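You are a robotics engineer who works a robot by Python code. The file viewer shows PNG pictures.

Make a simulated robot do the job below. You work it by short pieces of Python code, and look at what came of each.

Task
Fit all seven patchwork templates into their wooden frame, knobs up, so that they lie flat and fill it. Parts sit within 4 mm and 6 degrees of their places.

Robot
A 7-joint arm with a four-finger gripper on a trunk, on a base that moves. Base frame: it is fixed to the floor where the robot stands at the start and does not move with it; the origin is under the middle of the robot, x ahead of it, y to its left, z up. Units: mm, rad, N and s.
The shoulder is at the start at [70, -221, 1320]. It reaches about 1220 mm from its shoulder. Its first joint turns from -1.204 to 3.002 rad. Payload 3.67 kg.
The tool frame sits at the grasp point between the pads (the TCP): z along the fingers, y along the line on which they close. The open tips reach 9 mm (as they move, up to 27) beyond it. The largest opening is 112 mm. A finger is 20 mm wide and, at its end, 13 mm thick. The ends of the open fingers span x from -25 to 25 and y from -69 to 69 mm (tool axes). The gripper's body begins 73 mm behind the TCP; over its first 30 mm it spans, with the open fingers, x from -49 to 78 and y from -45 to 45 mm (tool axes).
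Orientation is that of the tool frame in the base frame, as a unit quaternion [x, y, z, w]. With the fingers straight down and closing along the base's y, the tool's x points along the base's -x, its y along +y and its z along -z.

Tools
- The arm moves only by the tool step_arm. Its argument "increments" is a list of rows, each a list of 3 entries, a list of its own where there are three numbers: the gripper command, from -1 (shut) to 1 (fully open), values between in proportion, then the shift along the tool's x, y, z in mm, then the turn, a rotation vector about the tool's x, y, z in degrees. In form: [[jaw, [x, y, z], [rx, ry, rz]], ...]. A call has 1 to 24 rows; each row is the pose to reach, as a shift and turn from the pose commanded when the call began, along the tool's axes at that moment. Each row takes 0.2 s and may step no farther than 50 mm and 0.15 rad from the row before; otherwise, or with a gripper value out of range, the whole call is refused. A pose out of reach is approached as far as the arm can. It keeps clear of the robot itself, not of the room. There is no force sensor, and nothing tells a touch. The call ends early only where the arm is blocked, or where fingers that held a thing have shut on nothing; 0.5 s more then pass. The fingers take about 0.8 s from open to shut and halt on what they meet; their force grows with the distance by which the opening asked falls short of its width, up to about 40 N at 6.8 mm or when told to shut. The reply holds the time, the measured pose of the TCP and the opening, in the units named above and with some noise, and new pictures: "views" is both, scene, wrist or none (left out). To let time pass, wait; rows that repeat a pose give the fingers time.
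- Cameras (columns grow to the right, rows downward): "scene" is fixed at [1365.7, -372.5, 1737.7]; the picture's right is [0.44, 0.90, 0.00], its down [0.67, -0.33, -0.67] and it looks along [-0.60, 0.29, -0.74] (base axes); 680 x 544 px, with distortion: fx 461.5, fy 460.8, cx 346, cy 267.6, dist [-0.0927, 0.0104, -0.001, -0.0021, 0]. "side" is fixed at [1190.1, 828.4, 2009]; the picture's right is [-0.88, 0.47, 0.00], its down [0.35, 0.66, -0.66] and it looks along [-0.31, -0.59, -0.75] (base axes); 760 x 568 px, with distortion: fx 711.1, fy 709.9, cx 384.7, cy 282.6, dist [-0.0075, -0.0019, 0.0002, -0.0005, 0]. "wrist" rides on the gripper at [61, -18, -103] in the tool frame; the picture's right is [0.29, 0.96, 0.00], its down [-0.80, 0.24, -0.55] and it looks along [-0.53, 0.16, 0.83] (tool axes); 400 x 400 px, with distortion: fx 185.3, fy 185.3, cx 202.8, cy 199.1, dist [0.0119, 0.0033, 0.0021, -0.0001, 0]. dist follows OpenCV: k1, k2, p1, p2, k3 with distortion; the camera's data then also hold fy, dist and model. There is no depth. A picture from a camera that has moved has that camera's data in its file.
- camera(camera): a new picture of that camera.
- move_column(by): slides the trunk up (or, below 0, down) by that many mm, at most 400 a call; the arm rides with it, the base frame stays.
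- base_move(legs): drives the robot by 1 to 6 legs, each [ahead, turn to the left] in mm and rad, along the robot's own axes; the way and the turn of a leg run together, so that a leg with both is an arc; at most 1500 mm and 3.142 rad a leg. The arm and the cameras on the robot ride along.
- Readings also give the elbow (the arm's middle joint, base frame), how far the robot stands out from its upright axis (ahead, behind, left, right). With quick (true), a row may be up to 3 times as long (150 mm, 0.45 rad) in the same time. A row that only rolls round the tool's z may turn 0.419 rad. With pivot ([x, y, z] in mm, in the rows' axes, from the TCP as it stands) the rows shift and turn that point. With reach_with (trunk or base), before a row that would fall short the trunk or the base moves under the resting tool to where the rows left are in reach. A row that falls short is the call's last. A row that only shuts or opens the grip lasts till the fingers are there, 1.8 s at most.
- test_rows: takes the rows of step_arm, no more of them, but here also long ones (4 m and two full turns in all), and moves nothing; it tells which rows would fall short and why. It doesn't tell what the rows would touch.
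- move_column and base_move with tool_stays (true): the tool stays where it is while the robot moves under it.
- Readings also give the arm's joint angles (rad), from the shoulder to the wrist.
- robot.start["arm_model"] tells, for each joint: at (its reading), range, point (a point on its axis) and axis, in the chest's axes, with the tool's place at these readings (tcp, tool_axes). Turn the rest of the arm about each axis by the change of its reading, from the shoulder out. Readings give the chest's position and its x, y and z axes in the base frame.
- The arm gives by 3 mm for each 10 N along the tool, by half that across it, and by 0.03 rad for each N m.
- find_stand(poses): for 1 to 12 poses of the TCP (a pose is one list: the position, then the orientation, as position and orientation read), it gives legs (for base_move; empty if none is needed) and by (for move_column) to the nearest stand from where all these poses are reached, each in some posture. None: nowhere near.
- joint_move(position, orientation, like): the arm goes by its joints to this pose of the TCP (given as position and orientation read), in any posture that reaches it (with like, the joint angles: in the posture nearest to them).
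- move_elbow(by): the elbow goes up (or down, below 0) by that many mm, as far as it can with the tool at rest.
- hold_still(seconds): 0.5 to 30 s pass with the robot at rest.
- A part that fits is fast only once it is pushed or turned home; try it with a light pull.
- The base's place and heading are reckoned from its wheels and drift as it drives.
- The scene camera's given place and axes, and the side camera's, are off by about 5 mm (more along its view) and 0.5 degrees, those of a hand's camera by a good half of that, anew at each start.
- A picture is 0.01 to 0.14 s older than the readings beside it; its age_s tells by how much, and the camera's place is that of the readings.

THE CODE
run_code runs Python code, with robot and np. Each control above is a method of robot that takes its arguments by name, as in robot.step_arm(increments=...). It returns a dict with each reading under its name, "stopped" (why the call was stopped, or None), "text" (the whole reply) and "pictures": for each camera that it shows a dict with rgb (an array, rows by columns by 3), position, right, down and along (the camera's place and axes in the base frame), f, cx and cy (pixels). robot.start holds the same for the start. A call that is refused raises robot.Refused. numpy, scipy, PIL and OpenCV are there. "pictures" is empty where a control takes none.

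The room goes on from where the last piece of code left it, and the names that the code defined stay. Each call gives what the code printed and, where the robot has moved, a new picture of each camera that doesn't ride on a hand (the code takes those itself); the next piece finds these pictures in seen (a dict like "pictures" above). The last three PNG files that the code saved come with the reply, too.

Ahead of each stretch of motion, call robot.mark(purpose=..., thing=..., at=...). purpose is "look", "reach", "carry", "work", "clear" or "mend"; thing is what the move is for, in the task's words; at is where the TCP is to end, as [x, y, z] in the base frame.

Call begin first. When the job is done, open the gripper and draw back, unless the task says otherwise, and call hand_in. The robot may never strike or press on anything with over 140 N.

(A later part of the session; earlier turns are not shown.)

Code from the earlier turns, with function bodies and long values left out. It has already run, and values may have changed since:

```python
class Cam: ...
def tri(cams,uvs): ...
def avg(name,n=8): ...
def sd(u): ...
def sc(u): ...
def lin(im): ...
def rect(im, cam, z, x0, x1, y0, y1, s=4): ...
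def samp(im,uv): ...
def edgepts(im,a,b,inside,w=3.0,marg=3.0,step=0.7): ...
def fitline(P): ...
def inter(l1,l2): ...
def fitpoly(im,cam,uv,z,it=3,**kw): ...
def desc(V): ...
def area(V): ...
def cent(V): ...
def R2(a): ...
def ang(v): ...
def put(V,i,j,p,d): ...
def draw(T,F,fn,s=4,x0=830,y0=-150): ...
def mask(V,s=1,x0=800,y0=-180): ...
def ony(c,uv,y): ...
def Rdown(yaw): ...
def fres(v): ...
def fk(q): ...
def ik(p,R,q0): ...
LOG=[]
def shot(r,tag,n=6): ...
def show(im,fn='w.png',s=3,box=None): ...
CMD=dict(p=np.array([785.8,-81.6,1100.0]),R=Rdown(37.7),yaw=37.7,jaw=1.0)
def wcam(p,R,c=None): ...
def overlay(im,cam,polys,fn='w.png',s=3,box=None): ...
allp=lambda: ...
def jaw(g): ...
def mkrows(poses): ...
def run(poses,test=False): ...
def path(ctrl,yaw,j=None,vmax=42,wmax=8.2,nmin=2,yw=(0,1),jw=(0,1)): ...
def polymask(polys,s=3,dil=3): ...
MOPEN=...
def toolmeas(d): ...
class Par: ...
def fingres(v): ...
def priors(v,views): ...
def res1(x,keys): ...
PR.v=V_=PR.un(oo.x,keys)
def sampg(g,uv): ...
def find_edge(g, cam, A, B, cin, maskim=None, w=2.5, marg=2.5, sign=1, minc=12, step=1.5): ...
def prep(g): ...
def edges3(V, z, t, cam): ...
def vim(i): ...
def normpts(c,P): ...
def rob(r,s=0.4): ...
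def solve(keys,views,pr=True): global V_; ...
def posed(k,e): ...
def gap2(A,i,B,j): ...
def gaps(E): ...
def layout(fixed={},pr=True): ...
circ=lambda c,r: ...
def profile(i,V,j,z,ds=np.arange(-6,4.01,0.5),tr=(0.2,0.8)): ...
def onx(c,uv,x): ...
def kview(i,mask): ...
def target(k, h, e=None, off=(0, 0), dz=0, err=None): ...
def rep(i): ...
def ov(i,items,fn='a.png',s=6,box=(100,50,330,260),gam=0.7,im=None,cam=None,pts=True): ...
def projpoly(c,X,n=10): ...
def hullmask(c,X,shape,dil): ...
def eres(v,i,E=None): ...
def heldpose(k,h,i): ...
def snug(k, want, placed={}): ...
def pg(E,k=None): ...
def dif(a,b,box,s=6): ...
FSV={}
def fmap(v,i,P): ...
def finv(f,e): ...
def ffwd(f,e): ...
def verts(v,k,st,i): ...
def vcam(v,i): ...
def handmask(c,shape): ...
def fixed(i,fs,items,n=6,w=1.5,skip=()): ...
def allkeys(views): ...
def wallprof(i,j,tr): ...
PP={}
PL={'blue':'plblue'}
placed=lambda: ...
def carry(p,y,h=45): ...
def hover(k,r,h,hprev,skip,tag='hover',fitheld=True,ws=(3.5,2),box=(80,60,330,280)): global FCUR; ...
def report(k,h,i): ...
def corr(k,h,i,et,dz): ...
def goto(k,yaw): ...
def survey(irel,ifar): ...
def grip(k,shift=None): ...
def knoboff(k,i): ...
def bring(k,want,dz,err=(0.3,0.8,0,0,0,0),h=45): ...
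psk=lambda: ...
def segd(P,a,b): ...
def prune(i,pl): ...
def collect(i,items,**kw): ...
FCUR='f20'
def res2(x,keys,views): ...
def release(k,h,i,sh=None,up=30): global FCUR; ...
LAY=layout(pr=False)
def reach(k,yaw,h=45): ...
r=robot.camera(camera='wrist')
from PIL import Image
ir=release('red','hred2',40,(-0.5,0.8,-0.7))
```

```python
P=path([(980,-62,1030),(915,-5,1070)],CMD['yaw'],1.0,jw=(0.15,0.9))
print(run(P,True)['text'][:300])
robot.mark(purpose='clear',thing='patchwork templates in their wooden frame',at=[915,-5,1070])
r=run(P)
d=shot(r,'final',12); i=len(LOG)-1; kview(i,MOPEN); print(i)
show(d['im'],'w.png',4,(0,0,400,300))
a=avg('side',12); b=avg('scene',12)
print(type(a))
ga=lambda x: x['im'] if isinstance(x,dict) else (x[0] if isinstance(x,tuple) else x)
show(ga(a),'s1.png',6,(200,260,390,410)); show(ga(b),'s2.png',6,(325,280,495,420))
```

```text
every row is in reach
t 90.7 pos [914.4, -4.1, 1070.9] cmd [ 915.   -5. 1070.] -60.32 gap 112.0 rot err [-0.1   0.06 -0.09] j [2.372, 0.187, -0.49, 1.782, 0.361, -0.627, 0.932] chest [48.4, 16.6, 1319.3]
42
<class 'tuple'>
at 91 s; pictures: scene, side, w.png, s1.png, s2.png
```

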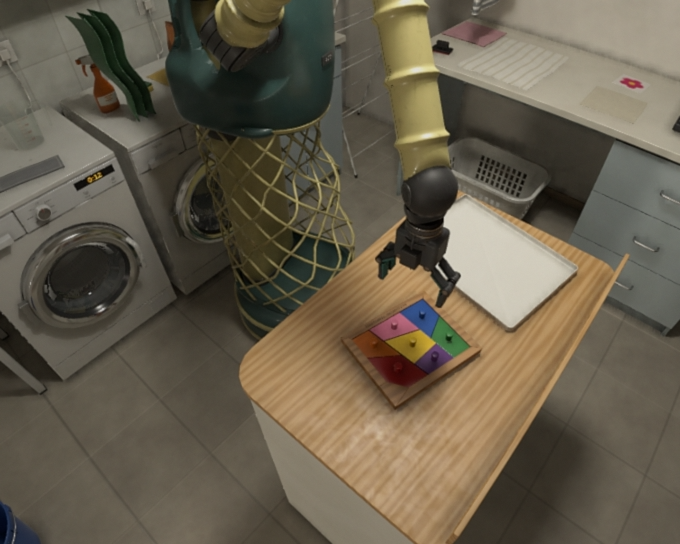

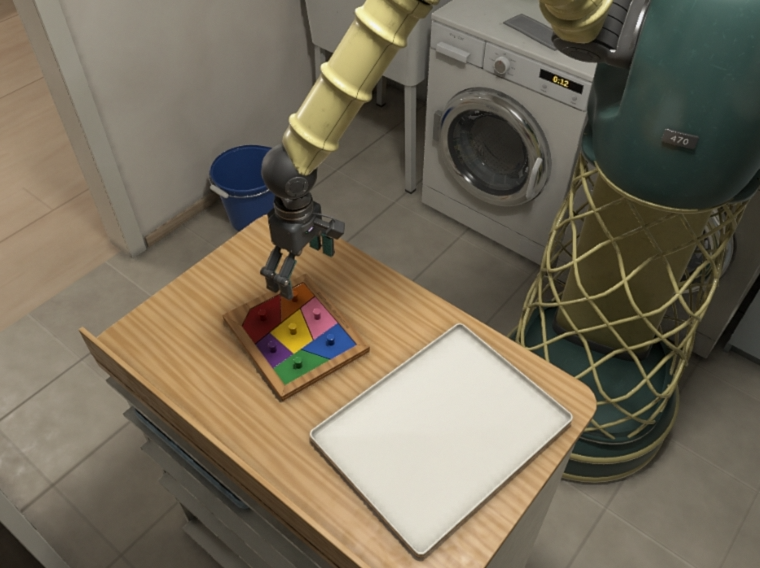

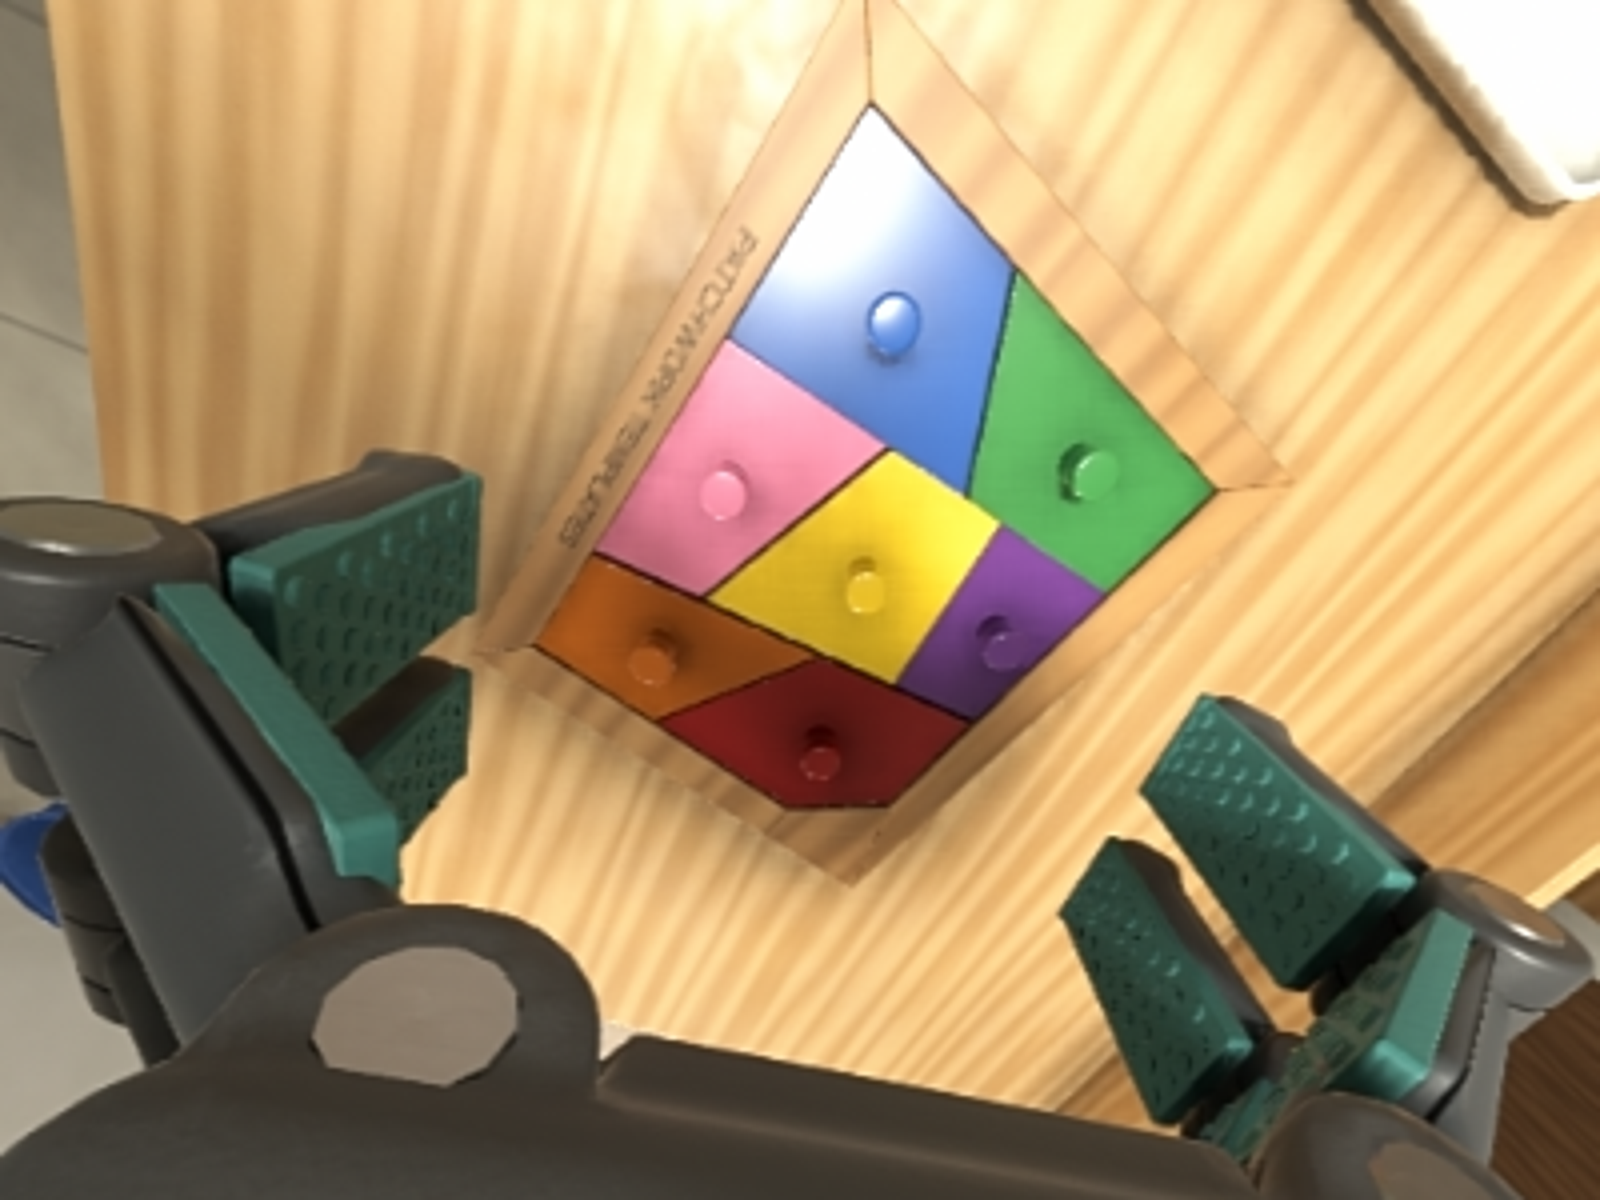

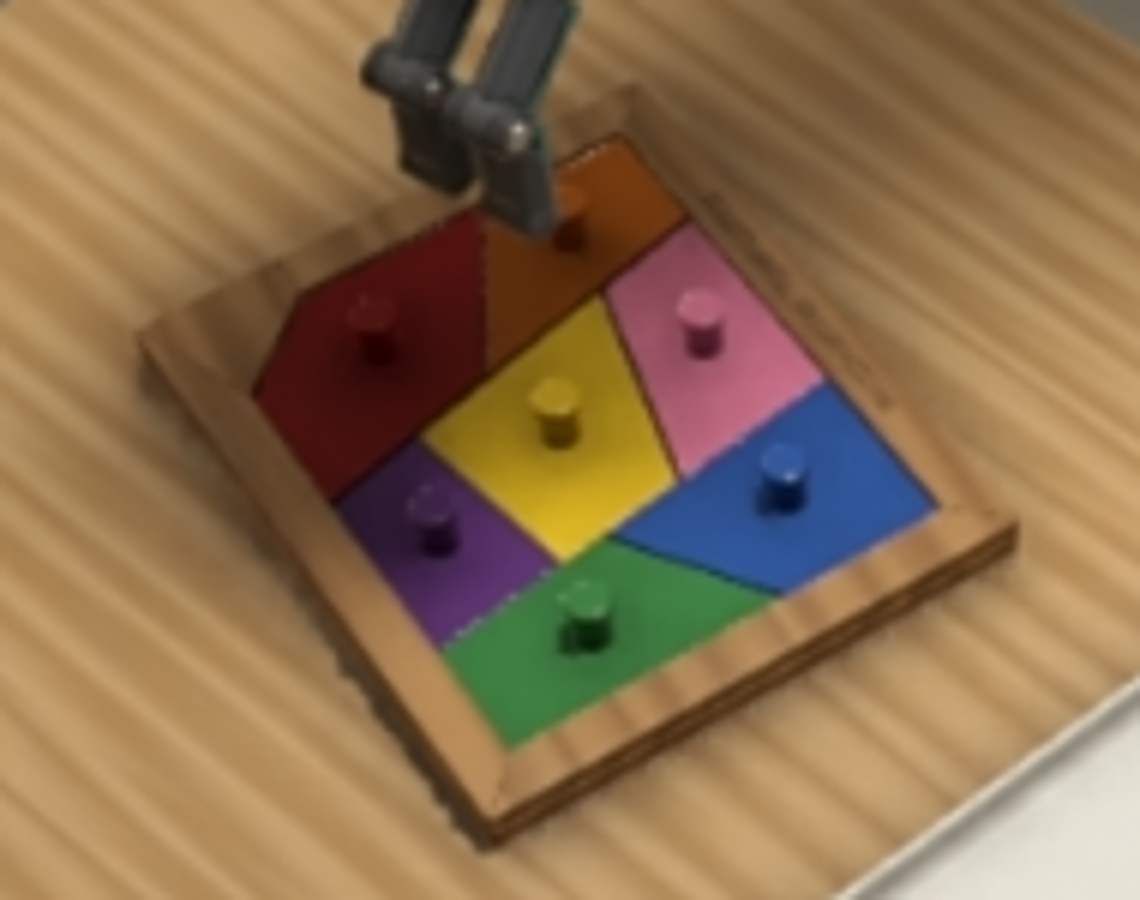

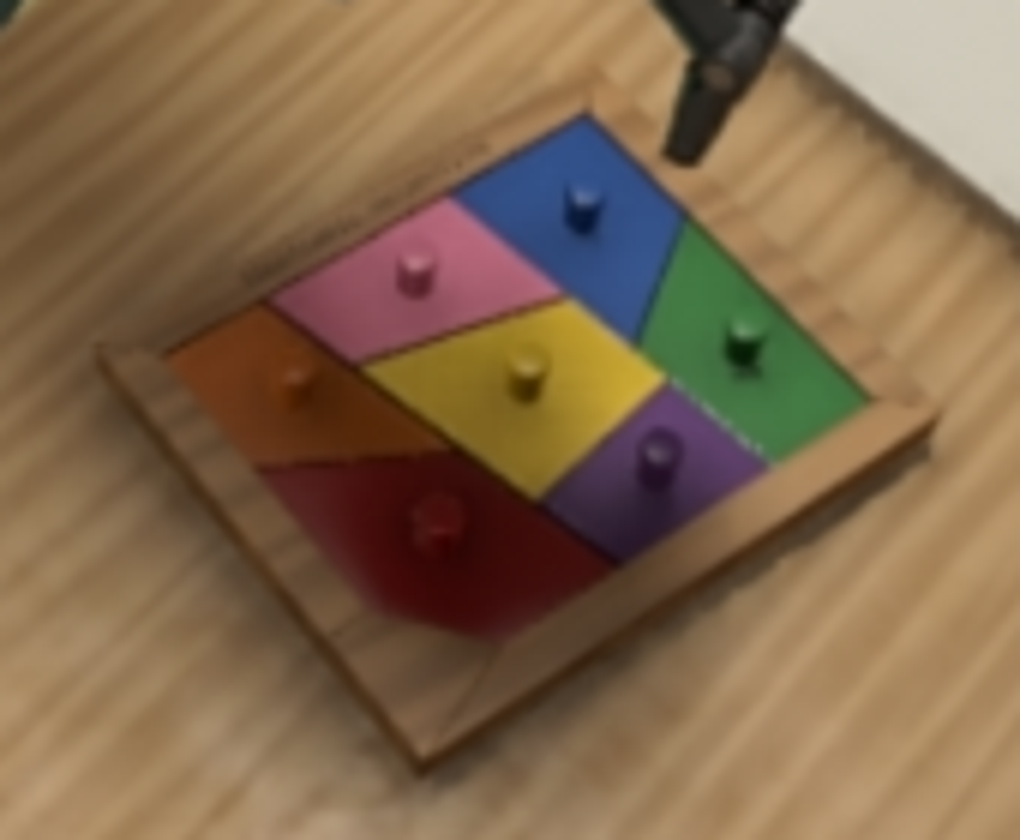

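```python
FSV[42]=FCUR
for a,s in PL.items(): PP[s]=(V_[s].copy(),np.array([1.5,1.5,.03]))
try:
    survey(42,42)
except Exception as e:
    import traceback; traceback.print_exc()
print(LAY)
print({k:V_[s].round(3) for k,s in PL.items()})
```

```text
cost 32.20873866060877 470
v42 [-0.1763  0.8502  1.2807 -0.0014  0.0004 -0.0018] +- [0.2268 0.2321 0.1729 0.0011 0.0011 0.0009]
plblue [893.1366  46.6821  -1.2886] +- [0.2077 0.1814 0.0041]
plgreen [969.4376  65.5455  -2.5758] +- [0.2098 0.2079 0.0035]
plpink [889.94   -22.8664   0.1857] +- [0.2066 0.1675 0.0038]
plpurple [998.0599  11.157    1.3398] +- [0.2084 0.3055 0.0051]
plyellow [947.7365 -12.2113  -0.4554] +- [1.4534 0.6526 0.0192]
plorange [912.6522 -88.8429   1.4617] +- [0.2032 0.1623 0.0041]
plred [988.0128 -71.7946  -2.7591] +- [1.3982 0.5779 0.0079]
frame [-2.3991  3.1991 -0.0017]
42 [('fr', 0, 0, 105, -0.03, 0.11), ('fr', 1, 0, 85, -0.0, 0.12), ('fr', 2, 0, 73, -0.02, 0.07), ('fr', 3, 0, 14, -0.09, 0.07), ('fr', 4, 0, 48, 0.01, 0.09), ('pi', 0, 2, 11, -0.05, 0.03), ('or', 3, 2, 4, -0.06, 0.04), ('re', 0, 2, 14, -0.0, 0.05)]
   ('red', 1, 'frame', 2) [-0.22 -0.42]
   ('red', 2, 'frame', 3) [-0.25 -0.28]
   ('red', 3, 'frame', 4) [ 0.16 -0.58]
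   ('orange', 1, 'frame', 4) [-0.24  0.12]
   ('orange', 2, 'frame', 0) [0.06 0.16]
   ('pink', 1, 'frame', 0) [-0.05  0.21]
   ('blue', 0, 'frame', 0) [0.05 0.09]
   ('blue', 1, 'frame', 1) [-0.1  -0.12]
   ('green', 0, 'frame', 1) [0.03 0.09]
   ('green', 1, 'frame', 2) [0.08 0.13]
   ('purple', 3, 'frame', 2) [0.15 0.05]
   ('red', 4, 'orange', 0) [2.12 0.9 ]
   ('blue', 2, 'green', 3) [2.41 2.  ]
   ('pink', 0, 'orange', 3) [3.1  2.41]
   ('yellow', 3, 'orange', 3) [2.51 2.15]
   ('yellow', 3, 'red', 0) [1.94 2.4 ]
   ('purple', 0, 'red', 0) [2.8  2.98]
   ('pink', 2, 'blue', 3) [-0.12 -0.11]
   ('yellow', 1, 'blue', 3) [0.41 0.65]
   ('yellow', 1, 'green', 2) [0.04 0.12]
   ('purple', 2, 'green', 2) [0.02 0.16]
   ('pink', 3, 'yellow', 0) [3.05 2.6 ]
   ('yellow', 2, 'purple', 1) [-0.37  0.69]
{'red': array([987.05554109, -71.2172868 ,  -2.76332297]), 'orange': array([912.93759427, -88.06300495,   1.4709979 ]), 'pink': array([890.82833826, -24.23108304,   0.18522797]), 'blue': array([894.01406211,  46.13205136,  -1.28922597]), 'green': array([968.75974605,  64.7895699 ,  -2.57616197]), 'purple': array([997.58711372,   9.60674071,   1.33615726]), 'yellow': array([946.52870334, -13.51028537,  -0.4514838 ])}
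{'blue': array([893.137,  46.682,  -1.289]), 'green': array([969.438,  65.546,  -2.576]), 'pink': array([889.94 , -22.866,   0.186]), 'purple': array([998.06 ,  11.157,   1.34 ]), 'yellow': array([947.737, -12.211,  -0.455]), 'orange': array([912.652, -88.843,   1.462]), 'red': array([988.013, -71.795,  -2.759])}
at 91 s; pictures: a.png, b.png
```

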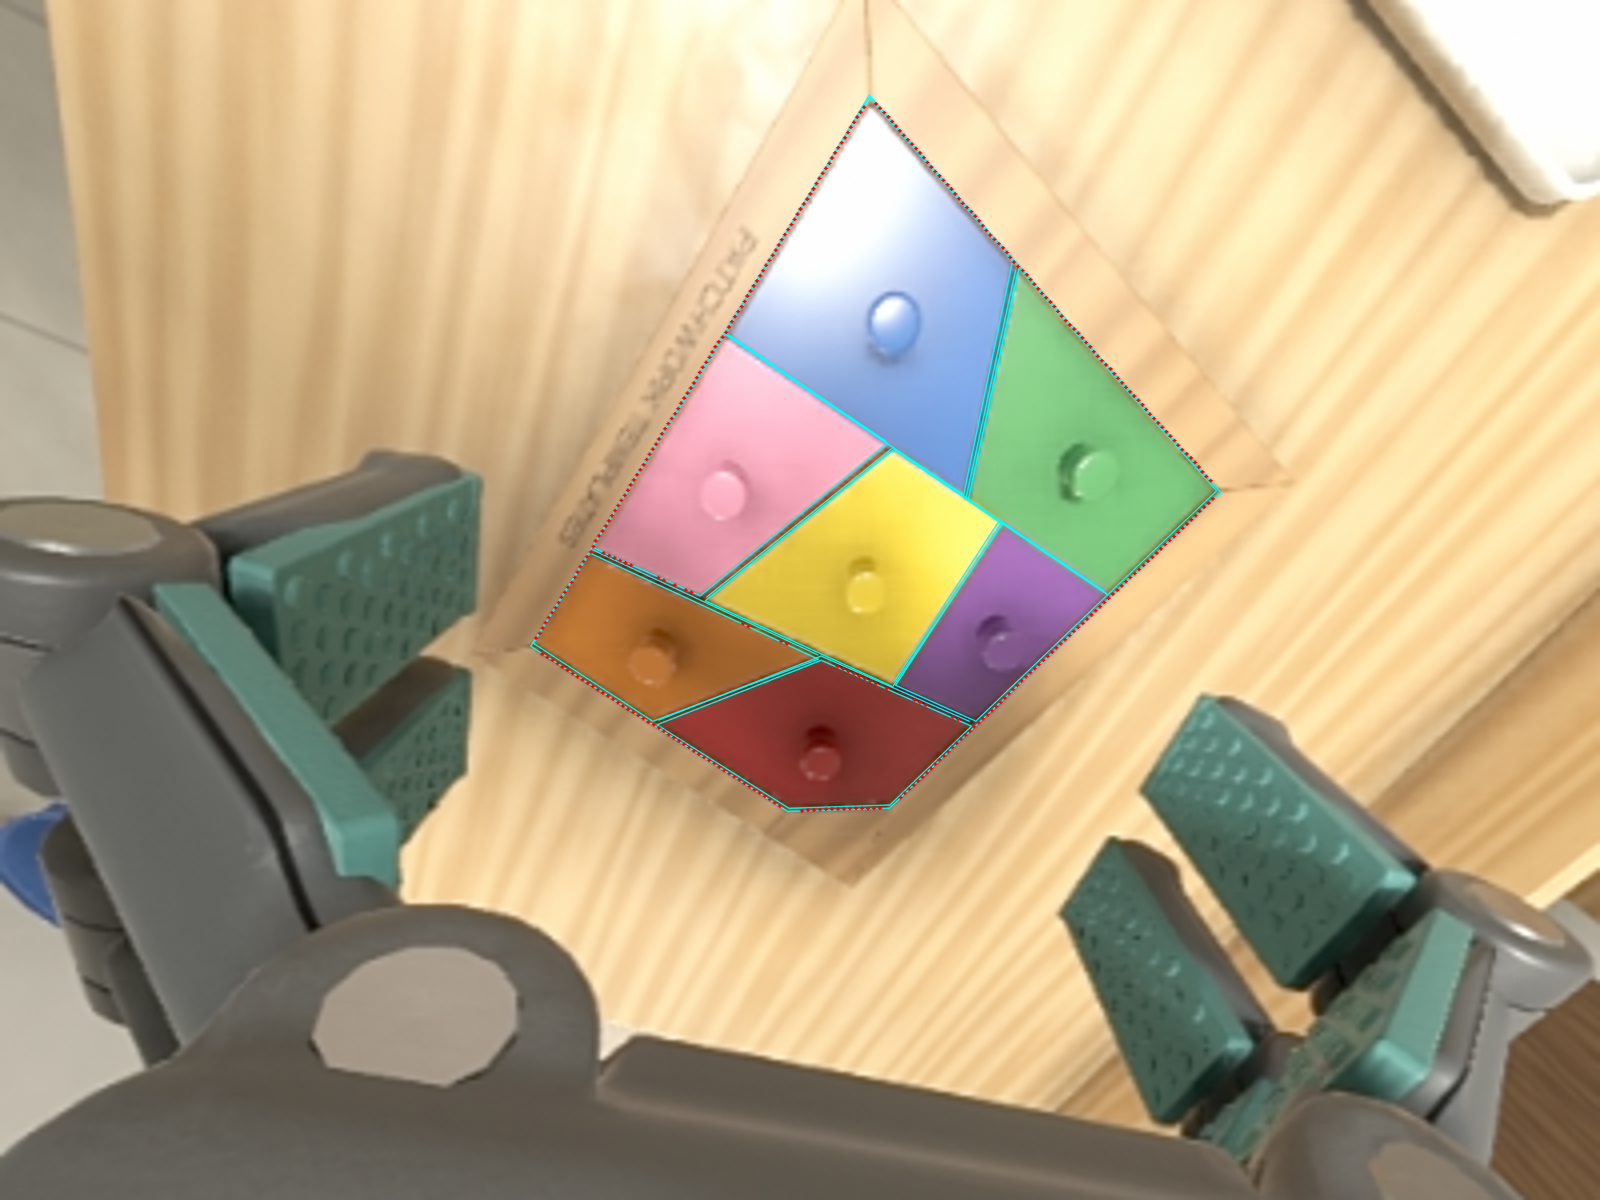

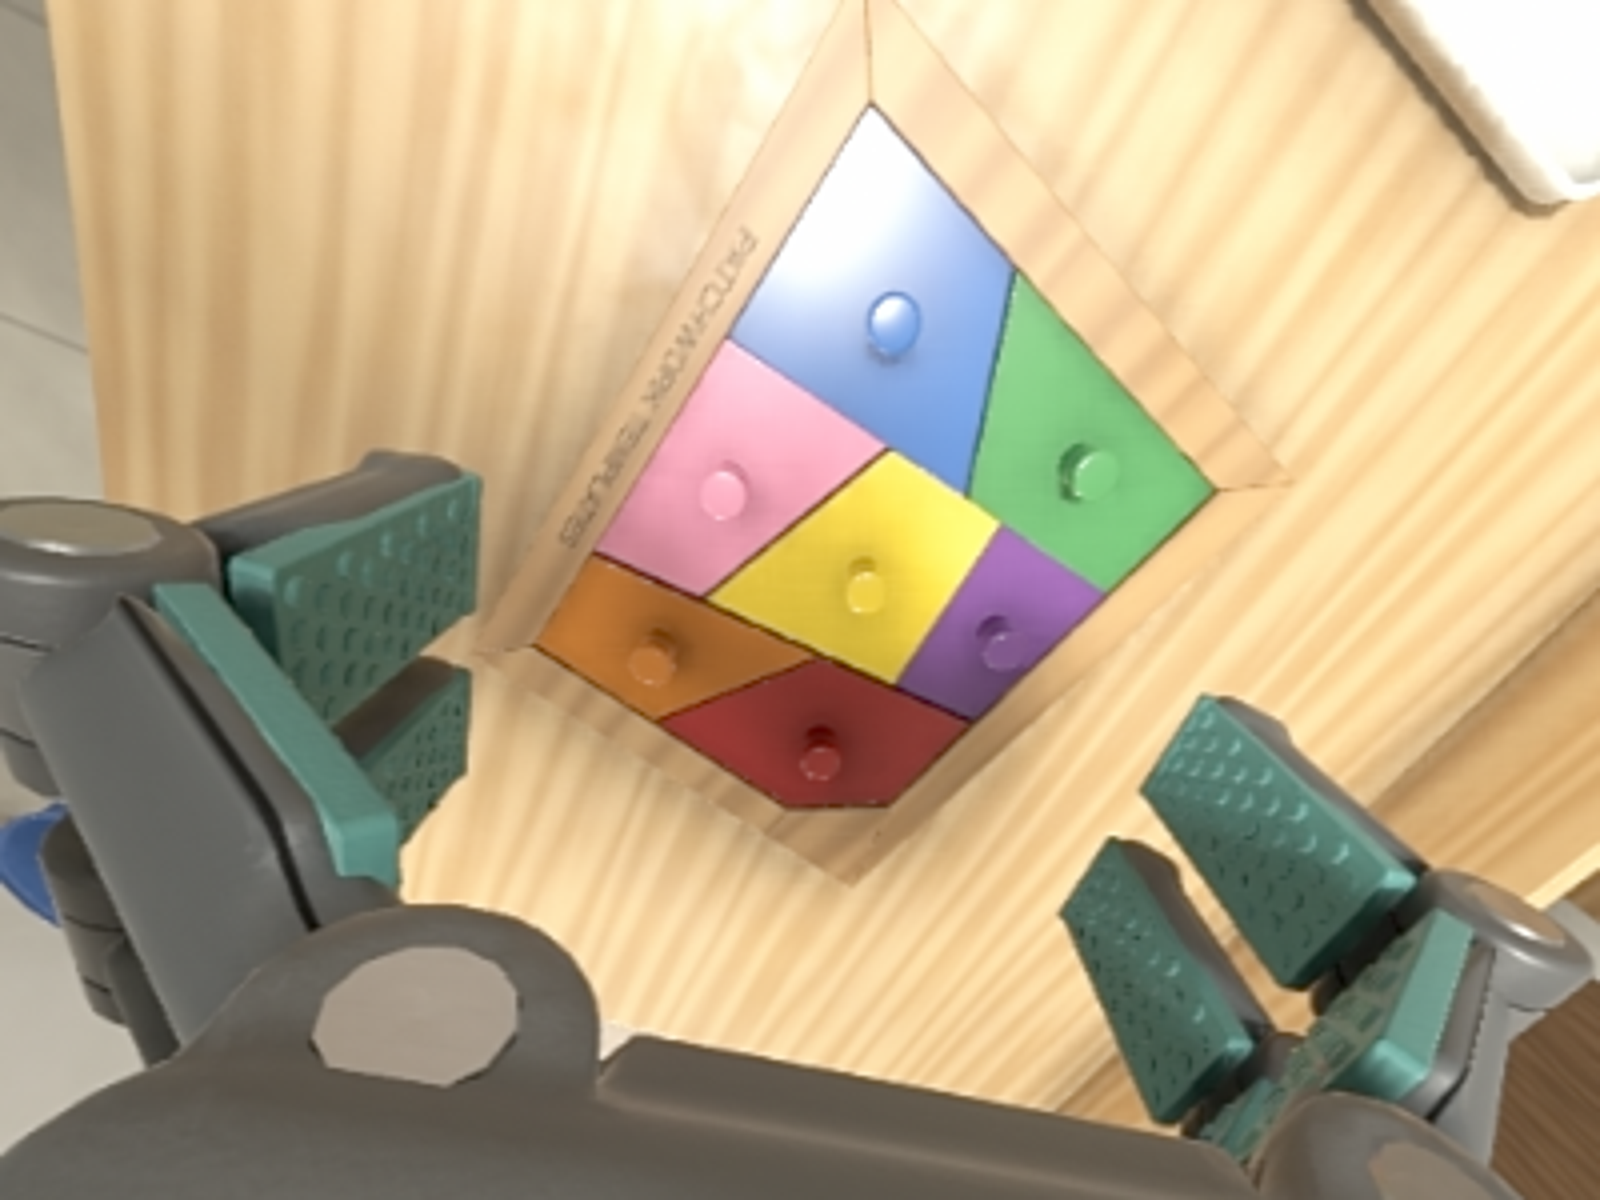

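Request:
hand_in()

```text
Handed in.
```

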